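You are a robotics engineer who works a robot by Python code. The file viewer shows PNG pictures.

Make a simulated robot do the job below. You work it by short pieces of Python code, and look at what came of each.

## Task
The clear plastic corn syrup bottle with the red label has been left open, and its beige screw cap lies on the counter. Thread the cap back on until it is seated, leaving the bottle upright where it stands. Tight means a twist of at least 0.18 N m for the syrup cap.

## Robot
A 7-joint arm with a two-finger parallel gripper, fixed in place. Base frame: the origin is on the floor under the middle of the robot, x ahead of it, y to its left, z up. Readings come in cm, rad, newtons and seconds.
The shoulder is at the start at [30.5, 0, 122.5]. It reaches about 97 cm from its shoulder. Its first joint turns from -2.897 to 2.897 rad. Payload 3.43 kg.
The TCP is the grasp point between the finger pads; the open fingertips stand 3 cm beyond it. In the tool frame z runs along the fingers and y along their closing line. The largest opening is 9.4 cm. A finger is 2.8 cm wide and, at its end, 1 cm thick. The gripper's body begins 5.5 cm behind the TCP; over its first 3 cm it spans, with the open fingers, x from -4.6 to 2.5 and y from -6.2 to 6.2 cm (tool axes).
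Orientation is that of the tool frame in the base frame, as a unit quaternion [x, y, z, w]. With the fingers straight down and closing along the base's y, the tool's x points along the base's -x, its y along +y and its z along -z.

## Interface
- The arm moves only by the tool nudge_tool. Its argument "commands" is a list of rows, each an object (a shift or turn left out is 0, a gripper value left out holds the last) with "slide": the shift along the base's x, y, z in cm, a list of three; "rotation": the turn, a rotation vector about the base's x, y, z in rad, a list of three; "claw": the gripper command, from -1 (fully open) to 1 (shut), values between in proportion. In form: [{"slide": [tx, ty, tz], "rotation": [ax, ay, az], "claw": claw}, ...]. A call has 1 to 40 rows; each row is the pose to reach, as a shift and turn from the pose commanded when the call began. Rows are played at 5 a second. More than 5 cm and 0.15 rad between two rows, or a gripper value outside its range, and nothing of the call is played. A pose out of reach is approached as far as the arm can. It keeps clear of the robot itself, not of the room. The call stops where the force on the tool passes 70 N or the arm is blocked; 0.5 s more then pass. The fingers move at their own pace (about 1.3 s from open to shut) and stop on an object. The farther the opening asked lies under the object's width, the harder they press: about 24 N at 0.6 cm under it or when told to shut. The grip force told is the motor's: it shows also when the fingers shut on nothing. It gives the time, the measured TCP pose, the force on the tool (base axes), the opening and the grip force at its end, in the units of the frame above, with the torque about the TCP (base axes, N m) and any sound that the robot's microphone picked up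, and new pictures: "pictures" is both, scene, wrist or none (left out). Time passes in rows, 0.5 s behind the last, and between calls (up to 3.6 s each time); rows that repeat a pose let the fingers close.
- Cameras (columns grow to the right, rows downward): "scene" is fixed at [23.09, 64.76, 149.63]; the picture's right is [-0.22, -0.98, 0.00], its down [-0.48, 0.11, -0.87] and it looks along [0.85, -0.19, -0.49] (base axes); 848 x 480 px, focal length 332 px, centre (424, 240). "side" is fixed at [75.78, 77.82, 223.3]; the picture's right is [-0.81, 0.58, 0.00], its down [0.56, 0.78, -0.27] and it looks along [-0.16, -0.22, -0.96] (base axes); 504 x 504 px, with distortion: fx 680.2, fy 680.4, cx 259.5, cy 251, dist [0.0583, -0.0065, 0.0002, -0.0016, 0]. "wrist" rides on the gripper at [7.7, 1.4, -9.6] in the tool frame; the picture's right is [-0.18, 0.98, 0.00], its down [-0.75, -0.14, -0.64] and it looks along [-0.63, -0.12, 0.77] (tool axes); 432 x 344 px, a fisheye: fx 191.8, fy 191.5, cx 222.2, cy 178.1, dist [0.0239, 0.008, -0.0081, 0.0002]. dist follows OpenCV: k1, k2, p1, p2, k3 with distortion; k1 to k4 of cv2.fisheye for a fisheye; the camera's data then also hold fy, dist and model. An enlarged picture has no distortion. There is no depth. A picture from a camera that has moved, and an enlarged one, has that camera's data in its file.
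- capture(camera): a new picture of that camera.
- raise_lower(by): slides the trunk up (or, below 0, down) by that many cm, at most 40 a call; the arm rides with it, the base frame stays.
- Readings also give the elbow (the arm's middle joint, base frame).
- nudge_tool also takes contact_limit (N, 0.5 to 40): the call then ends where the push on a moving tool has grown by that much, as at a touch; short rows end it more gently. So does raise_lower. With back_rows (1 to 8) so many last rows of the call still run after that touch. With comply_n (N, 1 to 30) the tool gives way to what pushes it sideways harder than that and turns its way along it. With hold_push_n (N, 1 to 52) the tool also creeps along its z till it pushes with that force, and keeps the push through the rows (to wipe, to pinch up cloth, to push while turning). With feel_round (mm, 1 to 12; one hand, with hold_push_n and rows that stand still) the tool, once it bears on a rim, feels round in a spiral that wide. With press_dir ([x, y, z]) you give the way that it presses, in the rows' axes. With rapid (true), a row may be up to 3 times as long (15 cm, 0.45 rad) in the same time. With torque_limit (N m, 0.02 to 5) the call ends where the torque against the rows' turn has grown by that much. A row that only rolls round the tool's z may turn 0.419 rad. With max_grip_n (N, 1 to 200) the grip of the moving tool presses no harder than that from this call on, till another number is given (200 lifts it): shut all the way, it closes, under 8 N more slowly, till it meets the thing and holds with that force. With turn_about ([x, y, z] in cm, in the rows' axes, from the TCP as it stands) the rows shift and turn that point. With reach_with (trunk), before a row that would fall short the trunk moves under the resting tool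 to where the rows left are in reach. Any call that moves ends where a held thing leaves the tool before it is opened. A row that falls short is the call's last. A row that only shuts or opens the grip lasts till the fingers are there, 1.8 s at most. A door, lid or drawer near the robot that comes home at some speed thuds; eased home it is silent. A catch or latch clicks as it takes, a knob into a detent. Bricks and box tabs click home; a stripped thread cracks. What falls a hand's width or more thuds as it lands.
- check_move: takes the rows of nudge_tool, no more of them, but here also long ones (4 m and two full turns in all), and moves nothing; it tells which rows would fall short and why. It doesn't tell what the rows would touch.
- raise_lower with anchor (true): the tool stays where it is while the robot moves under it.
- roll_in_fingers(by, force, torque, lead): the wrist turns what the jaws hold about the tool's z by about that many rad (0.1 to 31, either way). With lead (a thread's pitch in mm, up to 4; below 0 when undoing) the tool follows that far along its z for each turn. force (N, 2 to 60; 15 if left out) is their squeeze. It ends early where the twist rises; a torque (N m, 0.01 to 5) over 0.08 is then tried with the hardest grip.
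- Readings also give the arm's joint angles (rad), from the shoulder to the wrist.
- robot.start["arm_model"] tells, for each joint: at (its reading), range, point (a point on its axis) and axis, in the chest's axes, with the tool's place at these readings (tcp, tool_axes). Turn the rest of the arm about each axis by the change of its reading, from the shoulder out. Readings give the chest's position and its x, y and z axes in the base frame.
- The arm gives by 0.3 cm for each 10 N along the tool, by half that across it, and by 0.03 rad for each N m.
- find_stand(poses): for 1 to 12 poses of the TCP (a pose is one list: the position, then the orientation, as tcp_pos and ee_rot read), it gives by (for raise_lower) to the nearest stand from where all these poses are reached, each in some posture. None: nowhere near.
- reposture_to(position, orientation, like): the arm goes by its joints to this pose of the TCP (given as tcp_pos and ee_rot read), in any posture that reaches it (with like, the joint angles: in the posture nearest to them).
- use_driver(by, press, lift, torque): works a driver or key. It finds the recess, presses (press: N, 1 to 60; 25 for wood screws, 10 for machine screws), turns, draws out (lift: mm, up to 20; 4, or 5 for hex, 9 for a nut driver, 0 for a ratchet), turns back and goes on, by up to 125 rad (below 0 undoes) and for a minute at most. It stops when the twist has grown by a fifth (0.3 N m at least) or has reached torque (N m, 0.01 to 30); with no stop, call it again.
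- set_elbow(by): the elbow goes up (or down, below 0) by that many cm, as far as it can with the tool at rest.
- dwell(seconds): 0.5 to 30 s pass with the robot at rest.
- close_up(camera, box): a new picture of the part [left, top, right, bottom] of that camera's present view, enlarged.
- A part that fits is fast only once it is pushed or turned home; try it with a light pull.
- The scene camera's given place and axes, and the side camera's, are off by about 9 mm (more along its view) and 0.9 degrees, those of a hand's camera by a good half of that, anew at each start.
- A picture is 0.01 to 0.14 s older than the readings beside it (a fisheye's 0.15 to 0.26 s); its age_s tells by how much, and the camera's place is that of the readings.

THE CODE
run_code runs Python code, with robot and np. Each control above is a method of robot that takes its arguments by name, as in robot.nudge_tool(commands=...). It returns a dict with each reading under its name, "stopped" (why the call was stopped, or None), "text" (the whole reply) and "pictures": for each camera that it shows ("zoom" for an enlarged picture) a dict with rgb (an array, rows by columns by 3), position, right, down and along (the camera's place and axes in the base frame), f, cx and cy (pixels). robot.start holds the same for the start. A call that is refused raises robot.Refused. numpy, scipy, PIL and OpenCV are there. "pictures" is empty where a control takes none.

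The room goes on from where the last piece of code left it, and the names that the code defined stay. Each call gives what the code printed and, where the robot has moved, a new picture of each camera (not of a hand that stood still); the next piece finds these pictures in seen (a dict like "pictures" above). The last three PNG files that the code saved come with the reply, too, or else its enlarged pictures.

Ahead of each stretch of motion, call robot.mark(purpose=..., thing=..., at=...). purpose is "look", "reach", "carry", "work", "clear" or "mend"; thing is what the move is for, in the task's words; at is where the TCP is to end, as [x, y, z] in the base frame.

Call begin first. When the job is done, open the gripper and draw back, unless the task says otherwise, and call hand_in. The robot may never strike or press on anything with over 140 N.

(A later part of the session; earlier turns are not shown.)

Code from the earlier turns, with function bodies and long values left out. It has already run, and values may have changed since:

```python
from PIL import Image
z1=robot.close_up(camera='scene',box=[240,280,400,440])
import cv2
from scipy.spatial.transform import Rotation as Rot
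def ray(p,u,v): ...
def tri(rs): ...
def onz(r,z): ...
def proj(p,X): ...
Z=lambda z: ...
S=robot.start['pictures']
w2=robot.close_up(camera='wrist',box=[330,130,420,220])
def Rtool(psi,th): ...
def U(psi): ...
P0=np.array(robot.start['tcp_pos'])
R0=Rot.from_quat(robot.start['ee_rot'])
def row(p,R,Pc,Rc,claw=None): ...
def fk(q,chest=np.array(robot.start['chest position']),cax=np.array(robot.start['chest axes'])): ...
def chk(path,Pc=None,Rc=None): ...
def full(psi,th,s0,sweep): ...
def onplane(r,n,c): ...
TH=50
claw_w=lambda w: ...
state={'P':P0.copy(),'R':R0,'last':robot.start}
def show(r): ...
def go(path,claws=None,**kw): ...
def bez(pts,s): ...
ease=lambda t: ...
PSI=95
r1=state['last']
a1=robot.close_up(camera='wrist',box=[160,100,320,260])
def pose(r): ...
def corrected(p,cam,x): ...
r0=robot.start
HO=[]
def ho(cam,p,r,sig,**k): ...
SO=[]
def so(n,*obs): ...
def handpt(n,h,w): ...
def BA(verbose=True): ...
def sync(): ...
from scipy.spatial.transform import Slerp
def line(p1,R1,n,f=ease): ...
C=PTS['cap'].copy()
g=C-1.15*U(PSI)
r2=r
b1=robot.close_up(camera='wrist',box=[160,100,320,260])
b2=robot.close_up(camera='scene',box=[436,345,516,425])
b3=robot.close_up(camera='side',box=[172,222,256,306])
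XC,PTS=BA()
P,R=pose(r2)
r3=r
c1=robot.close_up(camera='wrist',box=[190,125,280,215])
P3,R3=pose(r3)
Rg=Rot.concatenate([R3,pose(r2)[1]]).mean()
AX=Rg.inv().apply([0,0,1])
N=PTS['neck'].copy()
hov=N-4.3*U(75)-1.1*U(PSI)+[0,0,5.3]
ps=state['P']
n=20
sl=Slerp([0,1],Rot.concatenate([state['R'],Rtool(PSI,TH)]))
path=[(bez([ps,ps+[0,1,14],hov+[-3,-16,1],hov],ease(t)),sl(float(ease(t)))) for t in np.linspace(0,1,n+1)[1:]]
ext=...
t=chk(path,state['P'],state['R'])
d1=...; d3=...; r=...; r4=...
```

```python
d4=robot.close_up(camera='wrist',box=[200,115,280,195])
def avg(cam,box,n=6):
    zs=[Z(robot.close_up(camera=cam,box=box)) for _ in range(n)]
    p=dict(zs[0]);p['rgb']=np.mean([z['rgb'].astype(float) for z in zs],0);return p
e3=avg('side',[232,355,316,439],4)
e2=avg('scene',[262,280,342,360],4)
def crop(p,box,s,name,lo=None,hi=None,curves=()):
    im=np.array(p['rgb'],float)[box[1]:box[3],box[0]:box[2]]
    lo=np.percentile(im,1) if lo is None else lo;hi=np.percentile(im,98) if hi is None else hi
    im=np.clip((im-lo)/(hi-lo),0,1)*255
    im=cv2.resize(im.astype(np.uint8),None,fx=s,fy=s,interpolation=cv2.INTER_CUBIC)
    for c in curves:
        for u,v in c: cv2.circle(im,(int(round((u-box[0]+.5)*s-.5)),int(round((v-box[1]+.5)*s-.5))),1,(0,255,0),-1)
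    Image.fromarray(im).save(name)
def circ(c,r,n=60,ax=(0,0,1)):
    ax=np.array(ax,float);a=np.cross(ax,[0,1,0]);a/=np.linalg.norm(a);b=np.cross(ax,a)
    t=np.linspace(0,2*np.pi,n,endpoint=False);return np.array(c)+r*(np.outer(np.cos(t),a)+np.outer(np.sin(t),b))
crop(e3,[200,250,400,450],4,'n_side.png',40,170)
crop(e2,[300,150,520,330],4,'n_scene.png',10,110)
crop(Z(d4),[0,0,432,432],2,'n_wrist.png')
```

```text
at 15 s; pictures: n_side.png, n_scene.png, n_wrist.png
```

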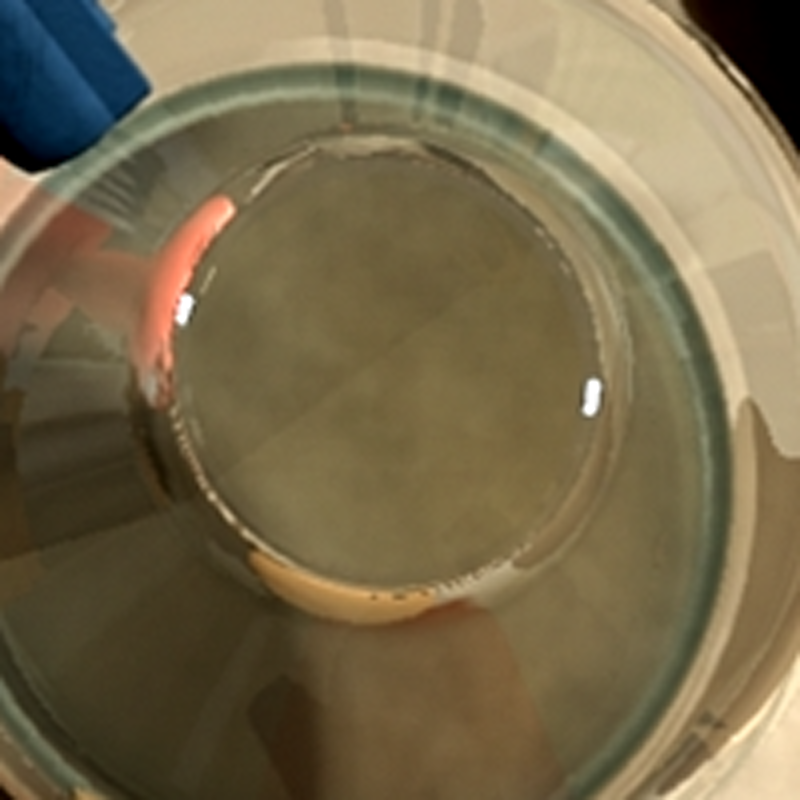

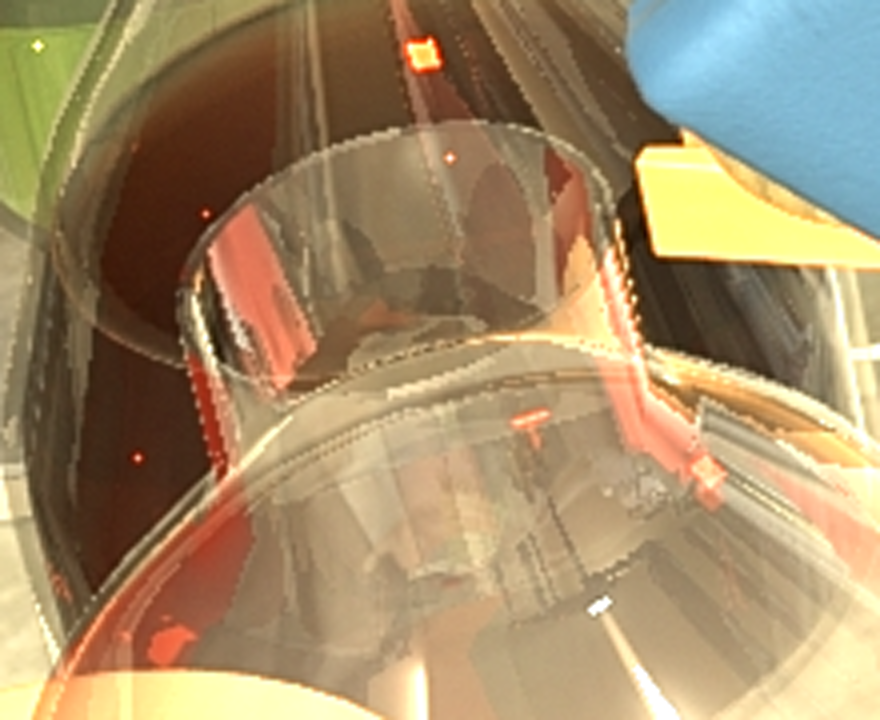

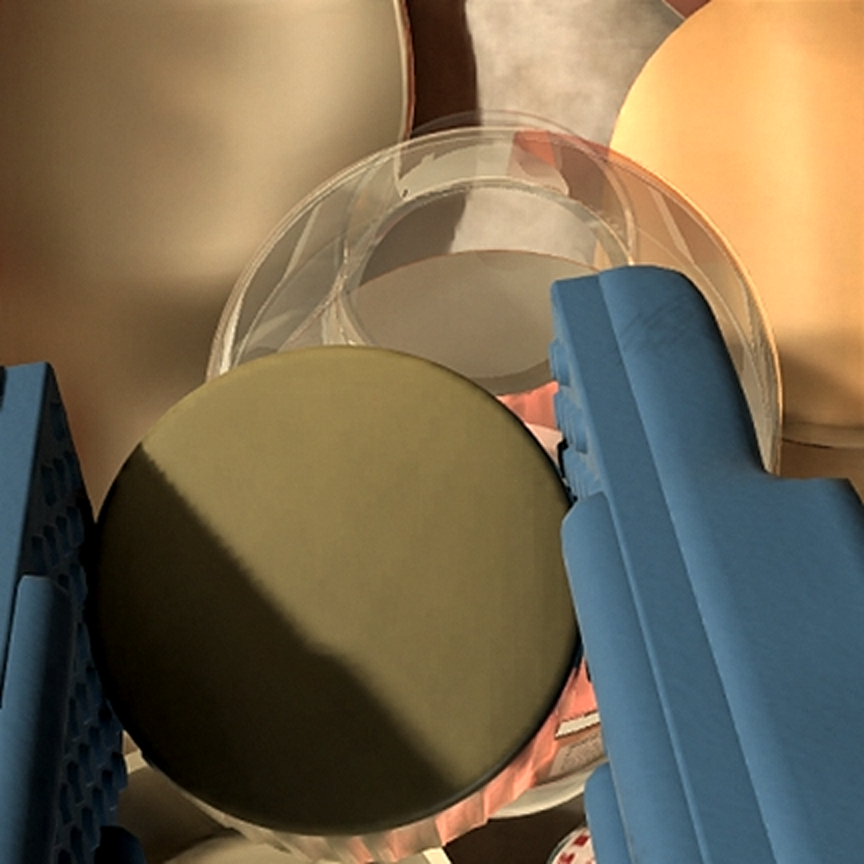

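```python
SO[:]=[o for o in SO if o[2]!='neck']
so('neck',('scene',e2,398.6,213.6,1.5),('side',e3,296.6,342.4,1.5),('wrist',Z(d4),244.8,126.3,1.5),('wrist',Z(w2),245,301,4))
so('pin',('wrist',Z(d1),271,271,2))
ho('side',Z(d3),r4,3,fp_it=(239,276),fm_it=(346,179),s3=(4,101))
XC,PTS=BA()
N=PTS['neck'].copy()
P4,R4=pose(r4)
cw=ray(corrected(Z(d4),'wrist',XC),168,294.7);cs_=ray(corrected(Z(d3),'side',XC),243,169)
zc=P4[2]-1.27
print('cap by wrist',onz(cw,zc),'by side',onz(cs_,zc),'by kin',P4+R4.apply([-0.265,0,1.645]))
print('neck by wrist',onz(ray(corrected(Z(d4),'wrist',XC),244.8,126.3),N[2]),'by side',onz(ray(corrected(e3,'side',XC),296.6,342.4),N[2]))
print('cap in tool (wrist)',R4.inv().apply(onz(cw,zc)-P4))
capw=P4+R4.apply([-0.265,0,1.645]);axw=R4.apply(AX)
cur=lambda p,c:[proj(corrected(p,c,XC),X) for X in (circ(N,1.5),circ(capw,1.77,ax=axw),circ(capw-2.22*axw,1.77,ax=axw))]
crop(e3,[140,70,440,450],2,'n_side.png',20,170,cur(e3,'side'))
crop(e2,[300,30,650,330],3,'n_scene.png',10,140,cur(e2,'scene'))
crop(Z(d4),[0,0,432,432],2,'n_wrist.png',curves=cur(Z(d4),'wrist'))
```

```text
cams [[ 0.502  0.22   0.891  0.009  0.007 -0.001]
 [-0.254 -0.685 -0.237  0.003 -0.     0.001]
 [-0.793 -0.294 -0.199  0.009  0.004 -0.005]]
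hand [ 2.354  3.935  2.162 -6.428  1.37   2.968  0.071]
cap [63.046 44.914 93.426] [0.036 0.073 0.115]
cross [59.341 49.934 91.207] [0.052 0.083 0.125]
hole [67.233 51.182 91.875] [0.051 0.077 0.116]
neck [ 69.703  74.822 111.408] [0.037 0.082 0.133]
pin [ 74.924  74.148 107.672] [0.086 0.098 0.19 ]
rest [62.738 74.324 92.47 ] [0.087 0.102 0.204]
res [[0.7, 0.3], [-1.1, 0.2], [0.1, -0.2], [-0.1, -0.3], [0.8, -0.2], [0.7, 0.0], [0.8, 0.1], [-0.2, -0.2], [-0.2, -0.4], [-0.2, -0.4], [-0.1, -0.8], [-0.4, 0.2], [-0.2, 0.3], [0.3, 0.3], [0.0, -0.6], [-0.1, -0.2], [-0.5, -0.7], [-0.2, 0.1], [0.4, 1.3], [-0.0, -0.4], [1.0, 1.1], [0.0, -0.9], [-0.2, -0.3], [0.4, 0.5], [0.0, 0.4], [-1.0, -0.5], [-0.9, -0.2], [-0.9, -0.1], [-0.4, 1.2], [0.1, 1.0], [0.3, 0.7], [0.5, 0.8], [-0.5, -0.4], [0.0, 0.8], [-0.5, -0.0], [-0.9, 1.4], [17.9, -14.1], [0.8, 0.3], [-0.4, -0.2], [0.8, -0.7], [-0.0, -0.4], [-0.6, -0.2], [0.8, -0.9], [0.8, -0.0], [0.3, 0.1], [-0.1, 0.1], [0.6, -0.5], [-0.0, 0.0], [0.3, 0.0], [-0.6, 0.9], [-0.1, 0.7], [-0.2, -0.4], [0.8, 0.5], [-0.1, -0.5], [0.0, 0.5], [-0.6, 0.1], [-0.0, -0.3], [-0.0, 0.3], [-0.2, 0.2], [-0.3, -1.0], [0.6, -0.1]]
cap by wrist [ 68.398  70.704 115.3  ] by side [ 68.44   70.509 115.3  ] by kin [ 68.542  70.449 115.312]
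neck by wrist [ 69.71   74.827 111.408] by side [ 69.702  74.812 111.408]
cap in tool (wrist) [-0.104 -0.122  1.857]
at 15 s; pictures: n_side.png, n_scene.png, n_wrist.png
```

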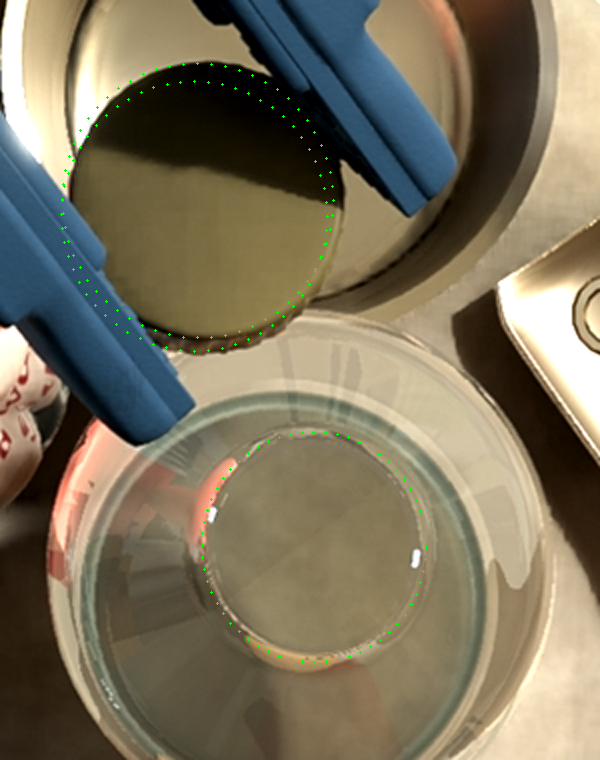

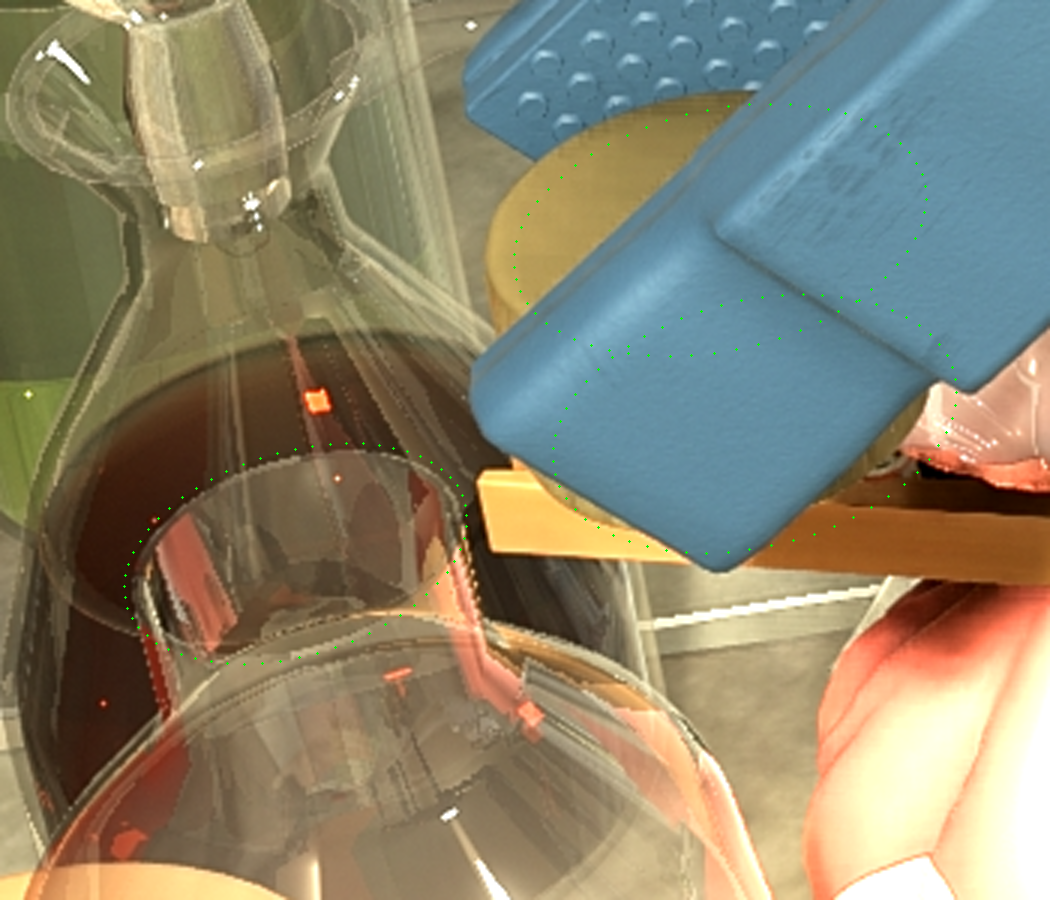

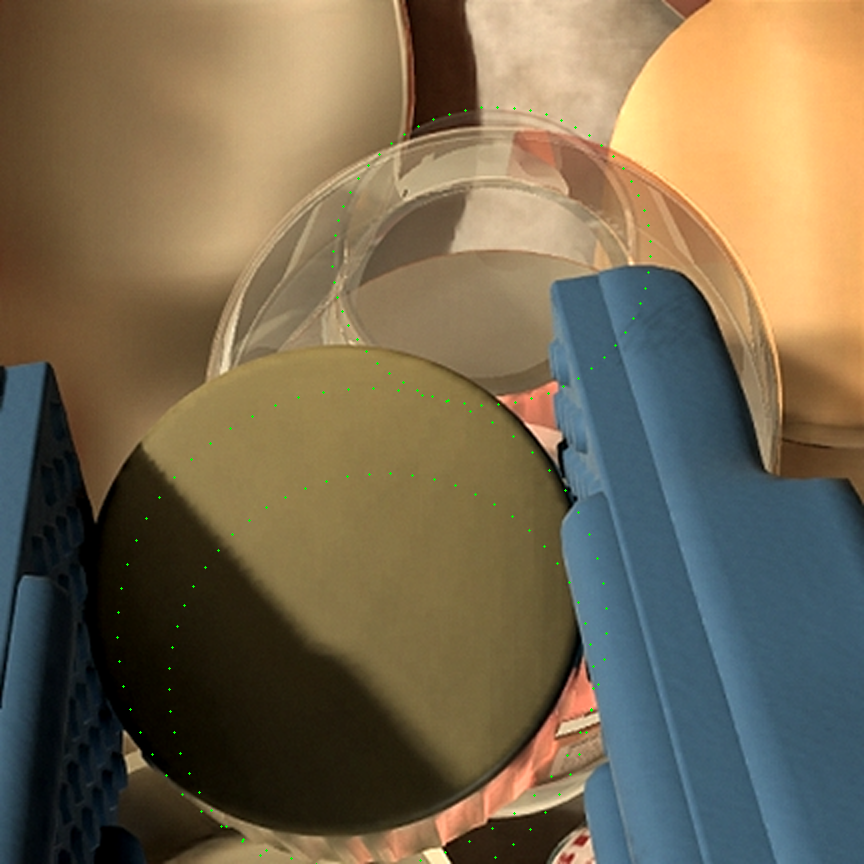

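```python
Aw=np.stack([S['wrist'][k] for k in ('right','down','along')],1)
Mr=R0.inv().as_matrix()@Aw;Mp=R0.inv().apply(S['wrist']['position']-P0);print(Mp,Mr.T)
def toolfrom(p):
    A=np.stack([p[k] for k in ('right','down','along')],1)
    R=Rot.from_matrix(A@Mr.T);return np.array(p['position'])-R.apply(Mp),R
c1b=robot.close_up(camera='wrist',box=[190,125,280,215])
for nm,p,r in (('a1',Z(a1),r1),('b1',Z(b1),r2),('c1',Z(c1),r3),('d1',Z(d1),r4),('d4',Z(d4),r4),('c1b',Z(c1b),r4)):
    P,R=toolfrom(p);print(nm,P,P-r['tcp_pos'],(R*pose(r)[1].inv()).as_rotvec())
cp=robot.capture(camera='wrist');print(cp['text'],cp.keys())
Image.fromarray(np.hstack([Z(c1)['rgb'],Z(c1b)['rgb']])).resize((1728,864)).save('cmp.png')
```

```text
[ 7.726  1.525 -9.729] [[-0.186  0.983 -0.001]
 [-0.751 -0.143 -0.645]
 [-0.634 -0.119  0.764]]
a1 [ 62.958  44.153 100.094] [-0.012  0.113 -0.086] [ 0.004 -0.001  0.002]
b1 [62.967 43.87  94.733] [-0.053  0.06   0.053] [ 0.004 -0.002 -0.001]
c1 [62.967 43.911 94.641] [-0.073  0.071 -0.069] [ 0.002 -0.004  0.   ]
d1 [ 68.475  69.591 116.589] [-0.155  0.231  0.019] [ 0.006 -0.002  0.   ]
d4 [ 68.475  69.591 116.589] [-0.155  0.231  0.019] [ 0.006 -0.002  0.   ]
c1b [ 68.475  69.591 116.589] [-0.155  0.231  0.019] [ 0.006 -0.002  0.   ]
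taken dict_keys(['stopped', 'text', 'taken', 'pictures'])
at 15 s; pictures: cmp.png
```

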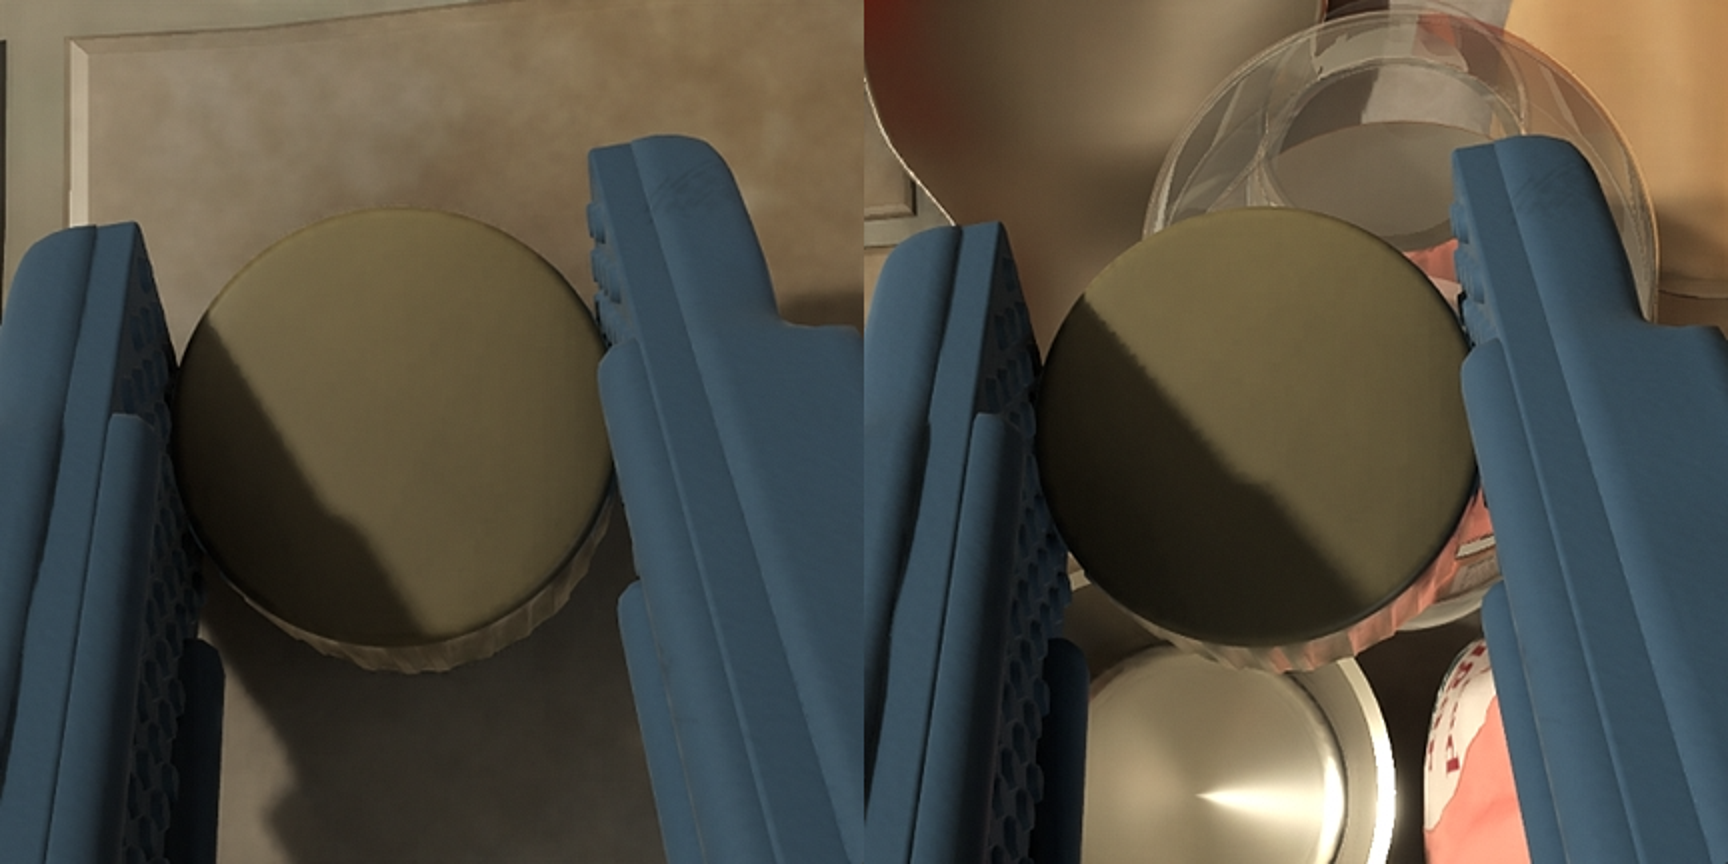

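```python
pairs=[(S['wrist'],r0),(Z(a1),r1),(Z(b1),r2),(Z(c1),r3),(Z(d1),r4)]
Amat=lambda p:np.stack([p[k] for k in ('right','down','along')],1)
Mr=Rot.concatenate([pose(r)[1].inv()*Rot.from_matrix(Amat(p)) for p,r in pairs]).mean().as_matrix()
Mp=np.mean([(Rot.from_matrix(Amat(p)@Mr.T)).inv().apply(p['position']-pose(r)[0]) for p,r in pairs],0);print(Mp,Mr.T)
def fine(p,r):
    P,R=toolfrom(p);return {'tcp_pos':P,'ee_rot':R.as_quat(),'width':r['width']}
FM={id(r):fine(p,r) for p,r in pairs}
for p,r in pairs: print(FM[id(r)]['tcp_pos']-r['tcp_pos'],(pose(FM[id(r)])[1]*pose(r)[1].inv()).as_rotvec(), FM[id(r)]['tcp_pos']-fk(r['joint angles'],np.array(r['chest position']),np.array(r['chest axes']))[0])
HO_old=list(HO)
HO[:]=[(c,p,FM[id(r)],('s4' if (r is r4 and n=='s3') else n),uv,s) for c,p,r,n,uv,s in HO_old]
XC,PTS=BA()
N=PTS['neck'].copy()
P3,R3=pose(FM[id(r3)]);P4,R4=pose(FM[id(r4)])
AX=R3.inv().apply([0,0,1]);print('AX',AX)
zc=P4[2]-(P3[2]-PTS['cap'][2])
cw=ray(corrected(Z(d4),'wrist',XC),168,294.7);cs_=ray(corrected(Z(d3),'side',XC),243,169)
print('cap by wrist',onz(cw,zc),'by side',onz(cs_,zc))
CT=R4.inv().apply(onz(cw,zc)-P4);print('cap in tool',CT,Rtool(0,50).apply(CT), 'axis now',R4.apply(AX))
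print('cmd',state['P'],'fine',P4,(R4*state['R'].inv()).as_rotvec())
```

```text
[ 7.752  1.451 -9.666] [[-0.184  0.983 -0.001]
 [-0.753 -0.142 -0.642]
 [-0.632 -0.118  0.766]]
[0.052 0.05  0.087] [-0.001 -0.003 -0.002] [ 0.175  0.155 -0.083]
[ 0.047  0.018 -0.069] [0.001 0.001 0.001] [ 0.22  -0.005 -0.2  ]
[ 0.005 -0.035  0.069] [ 0.001 -0.    -0.002] [ 0.124  0.044 -0.074]
[-0.015 -0.024 -0.052] [-0.001 -0.002 -0.   ] [ 0.123  0.058 -0.148]
[-0.096  0.135  0.035] [ 0.003 -0.     0.   ] [-0.009  0.117 -0.239]
cams [[ 0.415  0.272  0.845  0.009  0.007 -0.005]
 [-0.051  0.023 -0.33   0.009 -0.002 -0.001]
 [-0.735 -0.304 -0.145  0.008  0.003 -0.008]]
hand [ 2.366  3.934  2.157 -6.439  1.363  2.944  0.074]
cap [63.064 44.885 93.445] [0.036 0.069 0.111]
cross [59.349 49.889 91.199] [0.05  0.081 0.124]
hole [67.225 51.152 91.882] [0.048 0.074 0.113]
neck [ 69.714  74.884 111.252] [0.039 0.08  0.128]
pin [ 74.927  74.21  107.538] [0.083 0.097 0.191]
rest [62.688 74.291 92.36 ] [0.082 0.098 0.201]
res [[0.5, -0.3], [-1.1, -0.2], [0.2, 0.0], [0.3, 0.1], [0.4, 0.6], [0.1, 0.7], [0.1, 0.7], [-0.2, 0.1], [-0.2, -0.0], [-0.4, 0.2], [-0.2, -0.2], [-0.3, 0.4], [0.1, 0.2], [0.4, 0.1], [0.2, -0.4], [0.1, -0.1], [-0.3, -0.7], [-0.1, -0.0], [0.6, 1.3], [-0.4, -0.2], [0.8, 1.2], [-0.1, -0.6], [-0.3, 0.0], [0.3, 0.3], [-0.3, 0.2], [-0.3, -0.8], [-0.5, -0.6], [-0.6, -0.4], [-0.4, 0.1], [0.2, -0.0], [0.4, -0.0], [0.7, 0.2], [-0.4, -0.8], [0.2, 0.3], [0.6, -0.8], [0.4, 0.6], [0.6, 0.1], [0.5, 0.1], [-0.4, 0.2], [0.6, -0.3], [0.1, -0.2], [-0.8, -0.4], [0.7, -0.5], [0.6, 0.1], [0.2, -0.0], [0.0, 0.1], [0.6, -0.3], [0.0, 0.0], [0.2, 0.0], [-0.4, 0.8], [-0.1, 0.7], [-0.4, -0.4], [1.0, 0.5], [-0.5, -0.2], [-0.2, 0.7], [-0.6, 0.2], [0.2, 0.0], [-0.7, 0.2], [-0.5, -0.3], [-0.3, -0.9], [0.3, -0.3]]
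AX [ 0.765  0.004 -0.644]
cap by wrist [ 68.441  70.674 115.392] by side [ 68.462  70.621 115.392]
cap in tool [-0.178  0.003  1.684] [ 1.176 -0.003 -1.219] axis now [ 0.001 -0.007  1.   ]
cmd [ 68.605  69.527 116.713] fine [ 68.534  69.495 116.605] [ 0.005 -0.004 -0.002]
at 15 s; pictures: none, as the robot has not moved
```

```python
def fsync():
    p=robot.capture(camera='wrist')['pictures']['wrist']
    state['P'],state['R']=toolfrom(p);return state['P'],state['R']
def heading(R):
    z=R.apply([0,0,1]);return np.degrees(np.arctan2(z[1],z[0]))
a0=Rtool(0,TH).apply(AX);Rfix=Rot.from_rotvec(np.cross(a0,[0,0,1]))
def Rcap(psi): return Rot.from_euler('z',psi,degrees=True)*Rfix*Rtool(0,TH)
def at(c,psi): 
    R=Rcap(psi);return np.array(c)-R.apply(CT),R
def status():
    P,R=fsync();c=P+R.apply(CT);print('cap top',c,'off',c[:2]-N[:2],'axis',R.apply(AX),'psi',round(heading(R),1));return c
c0=status()
PS0=100
c1_=np.array([N[0],N[1],114.0])
n=9
path=[at(bez([c0,c0+(c1_-c0)*[.6,.6,0],c1_+[0,0,.8],c1_],ease(t)),95+(PS0-95)*ease(t)) for t in np.linspace(0,1,n+1)[1:]]
t=chk(path+[at([N[0],N[1],112],s) for s in (100,80,60,50,45)],state['P'],state['R']);print(t)
if t.startswith('every'):
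    robot.mark(purpose='carry',thing='beige screw cap',at=[float(v) for v in path[-1][0]])
    r=go(path);show(r);r5=r;status()
    f1=robot.close_up(camera='wrist',box=[185,120,285,220])
    f2=robot.close_up(camera='scene',box=[262,280,342,360])
    f3=robot.close_up(camera='side',box=[238,365,322,449])
```

```text
cap top [ 68.441  70.674 115.392] off [-1.273 -4.21 ] axis [ 0.001 -0.007  1.   ] psi 94.7
every row is in reach
clock: 16.7
tcp_pos: [70.0, 73.76, 115.21]
ee_rot: [0.584, 0.695, 0.269, -0.322]
force: [-0.9, 0.3, -0.2]
torque: [-0.02, -0.03, 0.04]
width: 3.5
gripper_force: 23.5
joint angles: [-0.565, 1.485, -1.15, 0.888, -1.597, 1.025, -0.405]
elbow: [62.65, 24.46, 120.59]
joints allow a turn about the tool's z of: [3.316, -2.443]
trunk travel left (down, up): [-34.0, 15.0]
chest position: [30.72, 0.07, 122.46]
chest axes: [[1.0, 0.0, -0.0016], [0.0, 1.0, -0.0012], [0.0016, 0.0012, 1.0]]
cap top [ 69.908  74.755 114.02 ] off [ 0.195 -0.129] axis [0.005 0.005 1.   ] psi 100.1
at 17 s; pictures: scene, wrist, side, 169_zoom.png, 170_zoom.png, 171_zoom.png
```

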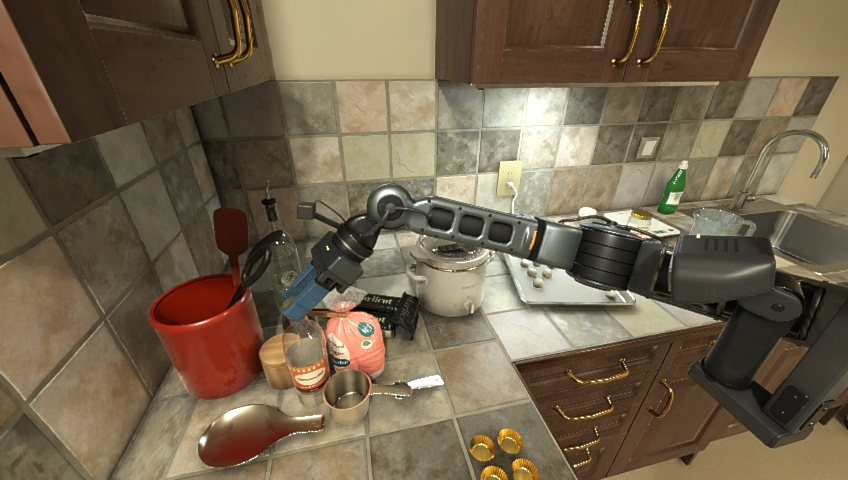

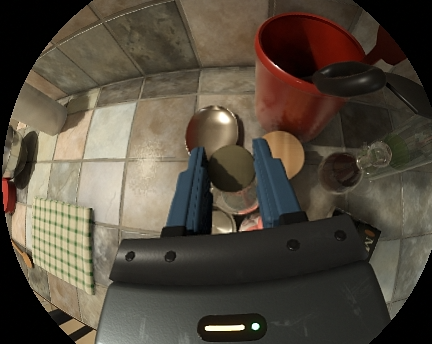

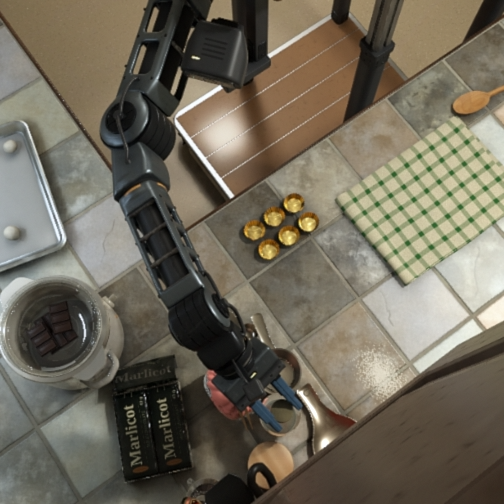

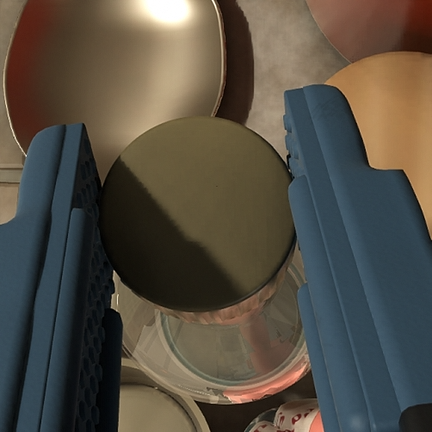

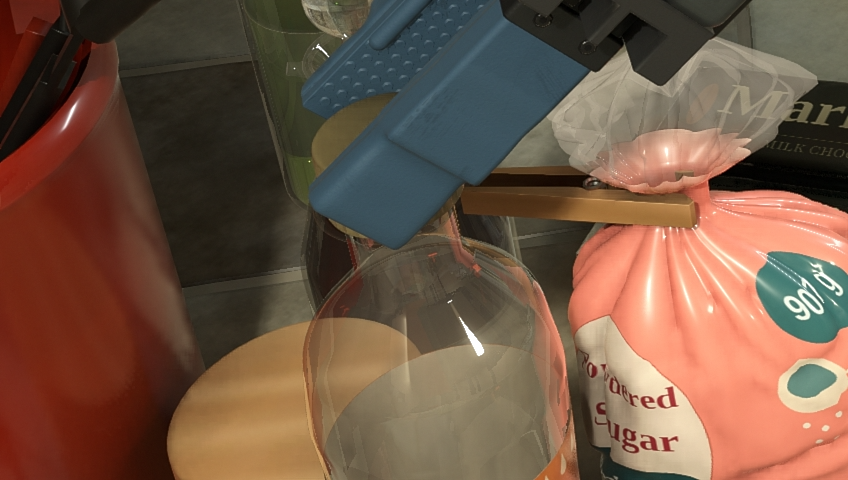

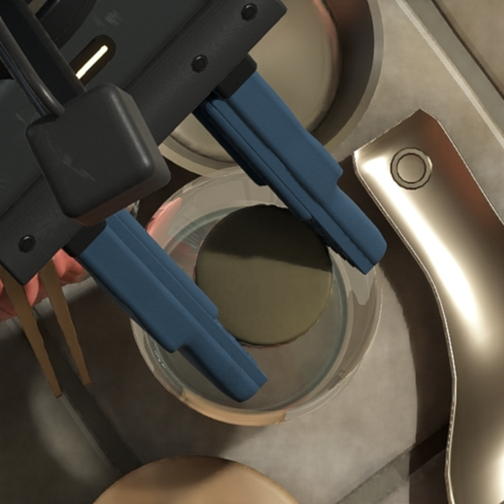

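```python
print('side',onz(ray(corrected(Z(f3),'side',XC),263,273),114.0)-N)
P,R=state['P'],state['R'];capw=P+R.apply(CT);axw=R.apply(AX)
Pm,Rm_=pose(r5);print('by reading',Pm+Rm_.apply(CT)-N)
Pf,Rf,_=fk(r5['joint angles'],np.array(r5['chest position']),np.array(r5['chest axes']));print('by fk',Pf+Rf.apply(CT)-N+[.1,.08,-.17])
h=XC[18:25]
for nm,uv in (('s1',(249,11)),('s2',(199,62)),('s4',(27,243))):
    X=P+R.apply(handpt(nm,h,3.5));print(nm,onz(ray(corrected(Z(f3),'side',XC),*uv),X[2])-X)
cN=np.array([N[0],N[1],114.0])
cur=lambda p,c:[proj(corrected(p,c,XC),X) for X in (circ(cN,1.79),circ(cN-[0,0,2.25],1.79))]
crop(Z(f3),[170,180,360,370],4,'n_side.png',10,150,cur(Z(f3),'side'))
crop(Z(f2),[280,70,520,300],4,'n_scene.png',10,140,cur(Z(f2),'scene'))
```

```text
side [-0.072 -0.087  2.748]
by reading [0.084 0.026 2.731]
by fk [ 0.061 -0.169  2.843]
s1 [-0.235  0.063  0.   ]
s2 [-0.24   0.049  0.   ]
s4 [-0.251  0.099  0.   ]
at 17 s; pictures: n_side.png, n_scene.png
```

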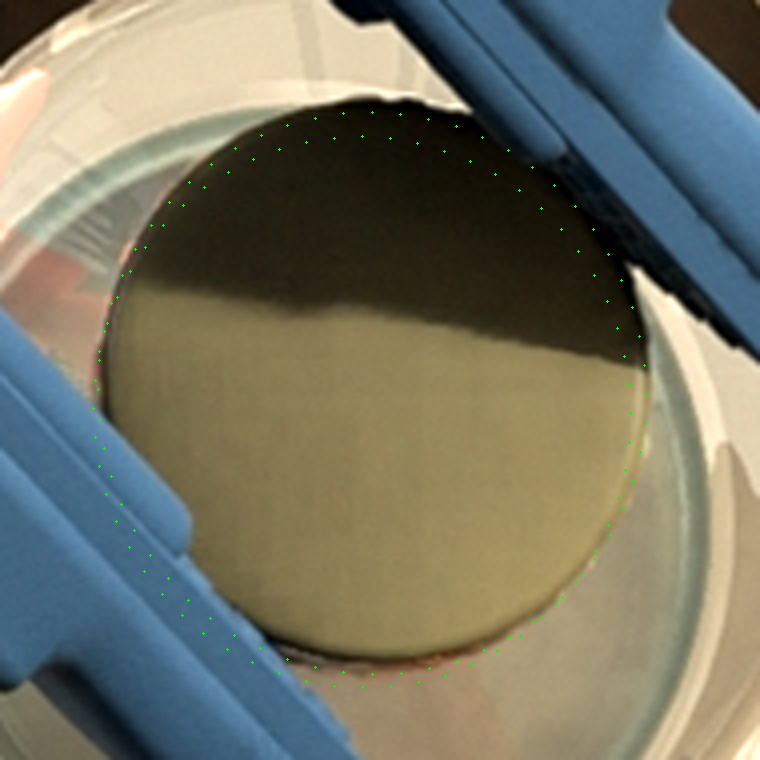

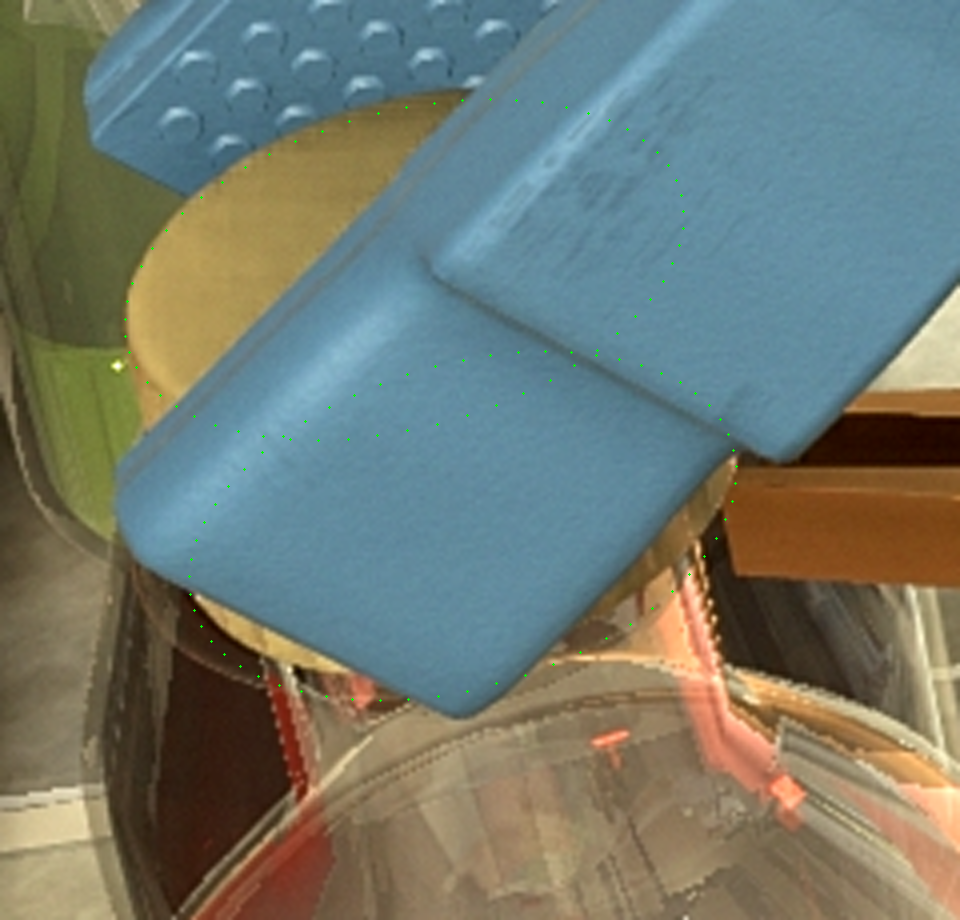

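```python
state['P'],state['R']=at([N[0]-0.05,N[1]-0.07,114.03],PS0)
zs=[113.85,113.6,113.3,113.0,112.75,112.55,112.35,112.2,112.05,111.9,111.75,111.6,111.45]
path=[at([N[0],N[1],z],PS0) for z in zs]
robot.mark(purpose='carry',thing='beige screw cap',at=[float(v) for v in path[-3][0]])
r=go(path,contact_limit=4);show(r);r6=r
def est(r):
    Pm,Rm_=pose(r);a=Pm+Rm_.apply(CT)
    P,R=toolfrom(robot.capture(camera='wrist')['pictures']['wrist']);b=P+R.apply(CT)
    Pf,Rf,_=fk(r['joint angles'],np.array(r['chest position']),np.array(r['chest axes']));c=Pf+Rf.apply(CT)+[.05,.1,-.2]
    print('cap top est',a,b,c,'mean',(a+b+c)/3,'psi',round(heading(Rm_),1),round(heading(R),1),'axis',(Rm_.apply(AX)+R.apply(AX))/2)
    return (a+b+c)/3
est(r)
def look():
    return (robot.close_up(camera='wrist',box=[185,120,285,220]),robot.close_up(camera='scene',box=[250,285,370,405]),robot.close_up(camera='side',box=[238,365,322,449]))
g1,g2,g3=look()
```

```text
clock: 19.7
tcp_pos: [70.04, 73.68, 113.11]
ee_rot: [0.584, 0.695, 0.269, -0.322]
force: [-0.2, -0.3, 1.0]
torque: [0.04, 0.02, 0.02]
width: 3.5
gripper_force: 23.7
joint angles: [-0.562, 1.457, -1.161, 0.895, -1.604, 1.0, -0.414]
elbow: [62.55, 24.26, 119.61]
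joints allow a turn about the tool's z of: [3.316, -2.443]
trunk travel left (down, up): [-34.1, 14.9]
chest position: [30.71, 0.06, 122.46]
chest axes: [[1.0, 0.0, -0.0016], [0.0, 1.0, -0.0012], [0.0016, 0.0012, 1.0]]
stopped in row 12: the force on the tool changed by as much as was asked; the commanded pose now lies on the row's line, as far along as the tool got
cap top est [ 69.838  74.83  111.883] [ 69.778  74.909 111.928] [ 69.671  74.836 112.022] mean [ 69.762  74.858 111.944] psi 100.1 100.1 axis [0.005 0.004 1.   ]
at 20 s; pictures: scene, wrist, side, 175_zoom.png, 176_zoom.png, 177_zoom.png
```

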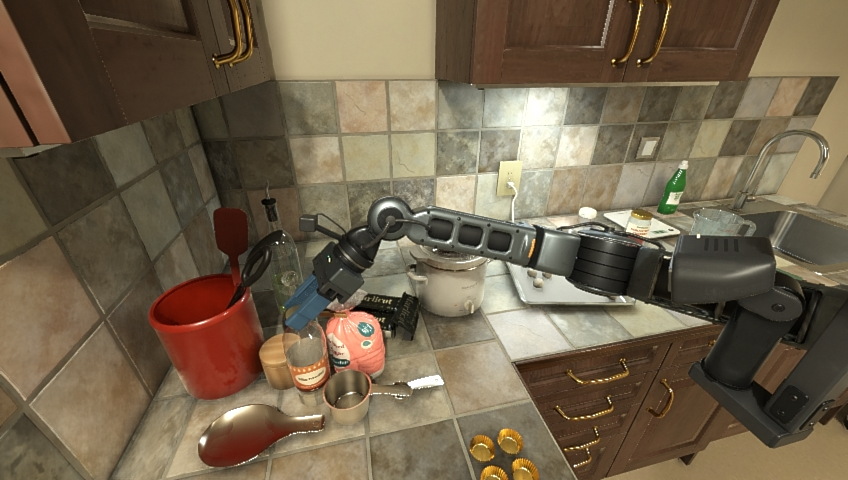

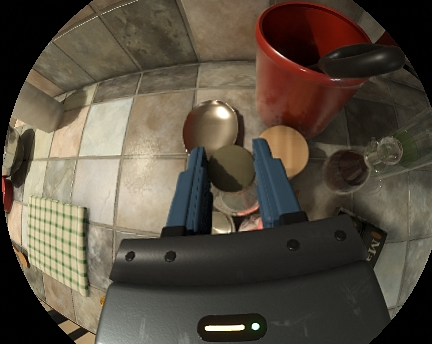

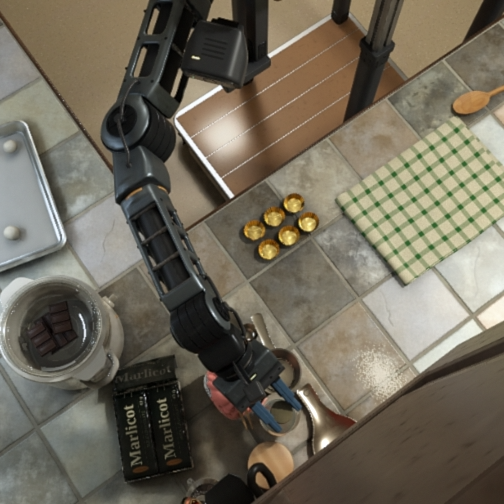

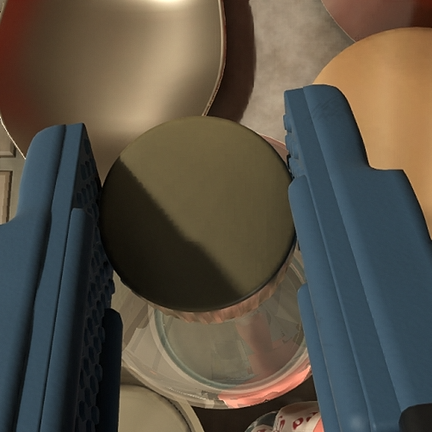

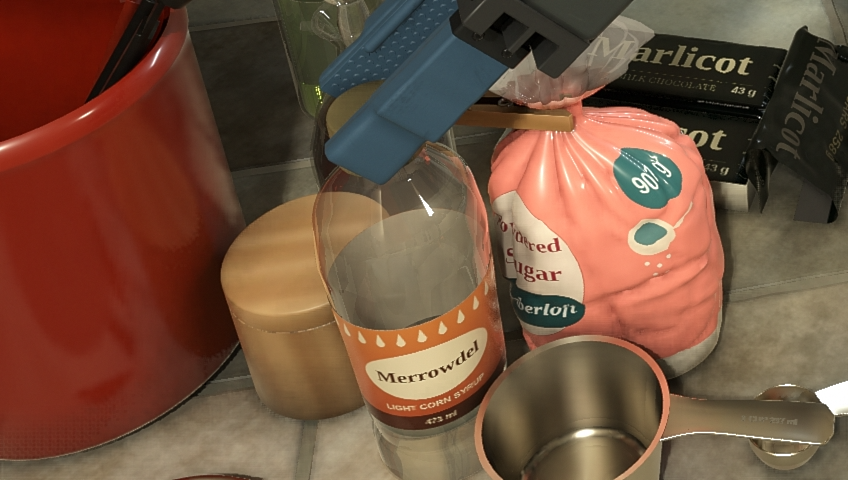

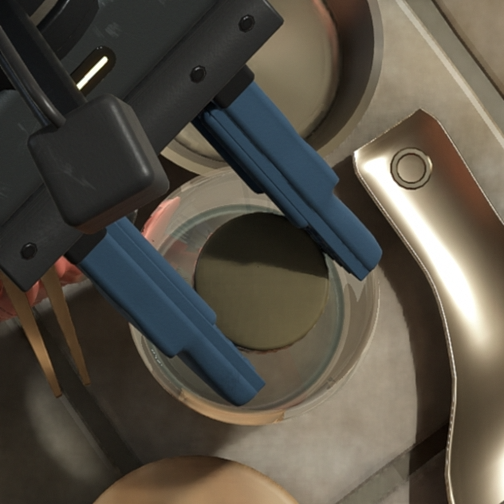

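```python
print('side',onz(ray(corrected(Z(g3),'side',XC),260.5,278),111.93)-N)
cur_={'c':np.array([N[0],N[1],111.93]),'psi':100.0}
def arc(psi1,n,dc=(0,0,0),claws=None,f=ease,tail=0,check=True,**kw):
    c0,p0=cur_['c'],cur_['psi'];dc=np.array(dc,float)
    state['P'],state['R']=at(c0,p0)
    path=[at(c0+dc*f(t),p0+(psi1-p0)*f(t)) for t in np.linspace(0,1,n+1)[1:]]
    path+=[path[-1]]*tail
    if check:
        t=chk(path,state['P'],state['R'])
        if not t.startswith('every'): raise RuntimeError(t)
    r=go(path,claws=claws,**kw)
    if r['stopped'] is None: cur_['c']=c0+dc;cur_['psi']=psi1
    else: cur_['psi']=heading(pose(r)[1])
    return r
robot.mark(purpose='work',thing='beige screw cap',at=[float(v) for v in at(cur_['c'],46)[0]])
r=arc(46,14,hold_push_n=5,press_dir=[0,0,-1],torque_limit=0.15);show(r);r7=r;est(r)
h1,h2,h3=look()
```

```text
side [-0.059 -0.079  0.678]
clock: 23.2
tcp_pos: [68.98, 74.04, 113.14]
ee_rot: [0.82, 0.385, 0.383, -0.178]
force: [0.9, 1.2, -0.9]
torque: [0.04, -0.1, -0.01]
width: 3.5
gripper_force: 23.7
joint angles: [-0.611, 1.545, -1.412, 1.148, -2.36, 1.159, 0.977]
elbow: [61.61, 26.54, 122.09]
joints allow a turn about the tool's z of: [1.396, 0.0]
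trunk travel left (down, up): [-34.0, 15.0]
chest position: [30.7, 0.08, 122.45]
chest axes: [[1.0, 0.0001, -0.0015], [-0.0001, 1.0, -0.0013], [0.0015, 0.0013, 1.0]]
stops so far: 1
stopped in row 14: the arm was blocked (arm near the robot's body); the commanded pose is now the measured one
cap top est [ 69.737  74.94  111.921] [ 69.712  74.865 111.932] [ 69.693  74.874 111.987] mean [ 69.714  74.893 111.946] psi 50.1 50.1 axis [-0.001 -0.003  1.   ]
at 23 s; pictures: scene, wrist, side, 182_zoom.png, 183_zoom.png, 184_zoom.png
```

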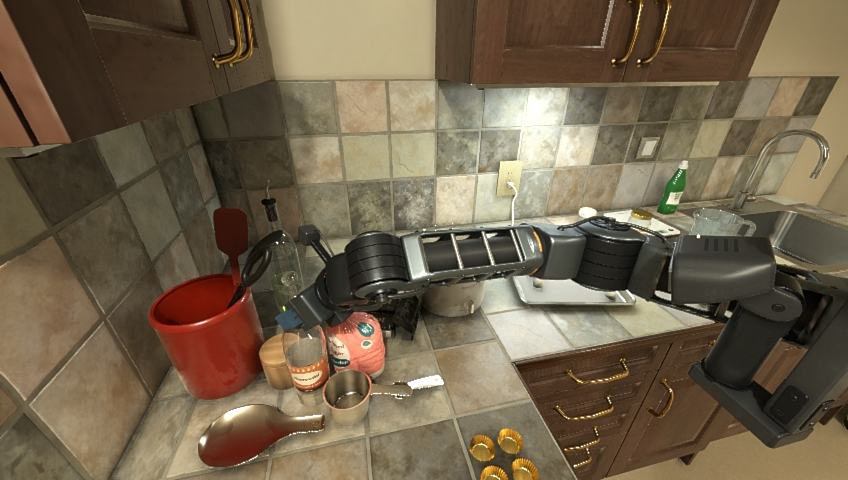

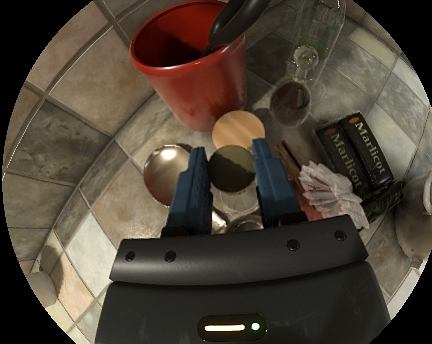

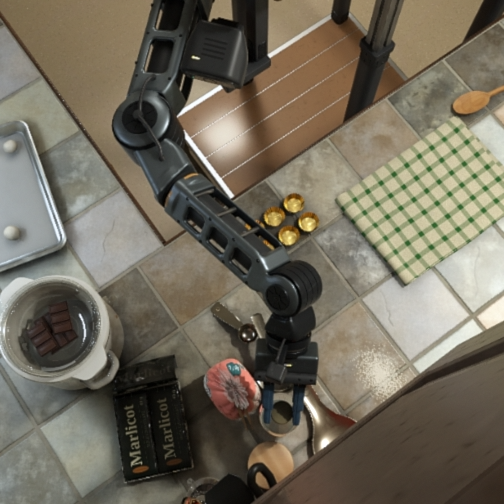

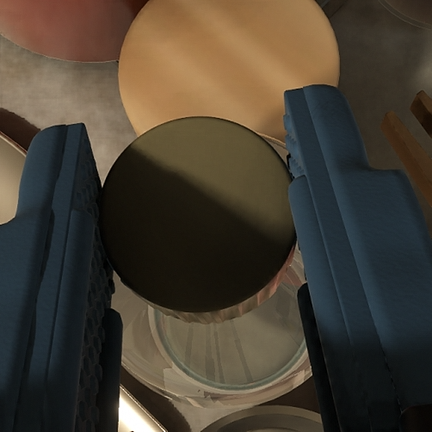

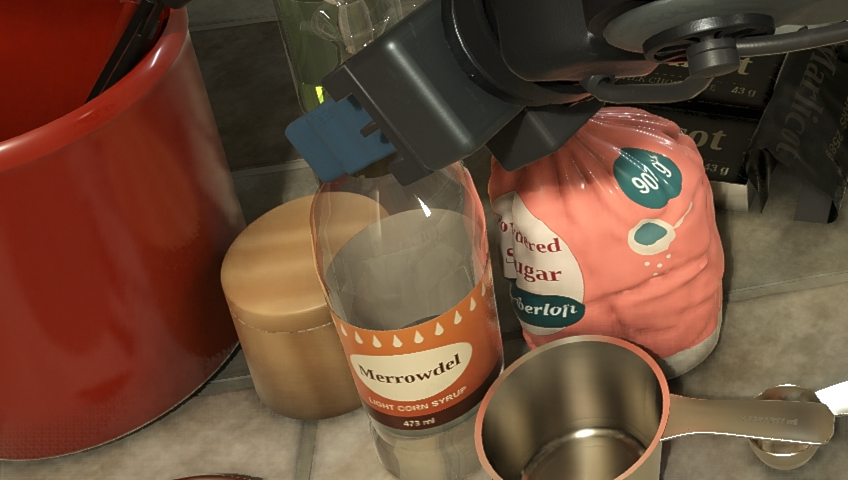

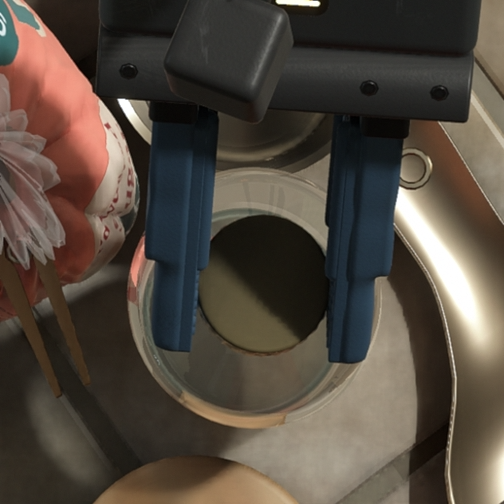

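```python
from scipy.ndimage import map_coordinates
def unwrap(p,cxy,rad=3.45,zr=(95,104),ar=(110,270)):
    a=np.radians(np.arange(ar[0],ar[1],0.25));z=np.arange(zr[1],zr[0],-0.03)
    A,Zz=np.meshgrid(a,z);X=np.stack([cxy[0]+rad*np.cos(A),cxy[1]+rad*np.sin(A),Zz],-1).reshape(-1,3)
    uv=proj(corrected(p,'scene',XC),X)
    return np.stack([map_coordinates(np.array(p['rgb'],float)[...,k],[uv[:,1],uv[:,0]],order=1) for k in range(3)],-1).reshape(A.shape+(3,)).astype(np.uint8)
ims=[unwrap(Z(q),N[:2]) for q in (z1,g2,h2)]
Image.fromarray(np.vstack(ims)).save('unw.png')
def label_turn(q,ref=ims[1]):
    im=unwrap(Z(q),N[:2]);tp=ref[70:230,200:440]
    m=cv2.matchTemplate(im,tp,cv2.TM_CCOEFF_NORMED);_,mx,_,loc=cv2.minMaxLoc(m)
    return (loc[0]-200)*0.25,(loc[1]-70)*0.03,round(mx,2)
for q in (z1,g2,h2): print(label_turn(q))
print('cap by side',onz(ray(corrected(Z(h3),'side',XC),264.5,283),111.93)-N)
k1=robot.close_up(camera='scene',box=[240,280,400,440])
Image.fromarray(np.hstack([Z(z1)['rgb'][100:400,280:500],Z(k1)['rgb'][100:400,280:500]])).resize((1320,900),Image.BICUBIC).save('cmp.png')
Image.fromarray(np.hstack([Z(q)['rgb'][150:450,110:400] for q in (f3,g3,h3)])).resize((1740,600),Image.BICUBIC).save('cmp2.png')
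```

```text
(-1.75, 0.03, 0.97)
(0.0, 0.0, 1.0)
(-16.25, -0.03, 0.97)
cap by side [-0.069  0.088  0.678]
at 23 s; pictures: unw.png, cmp.png, cmp2.png
```

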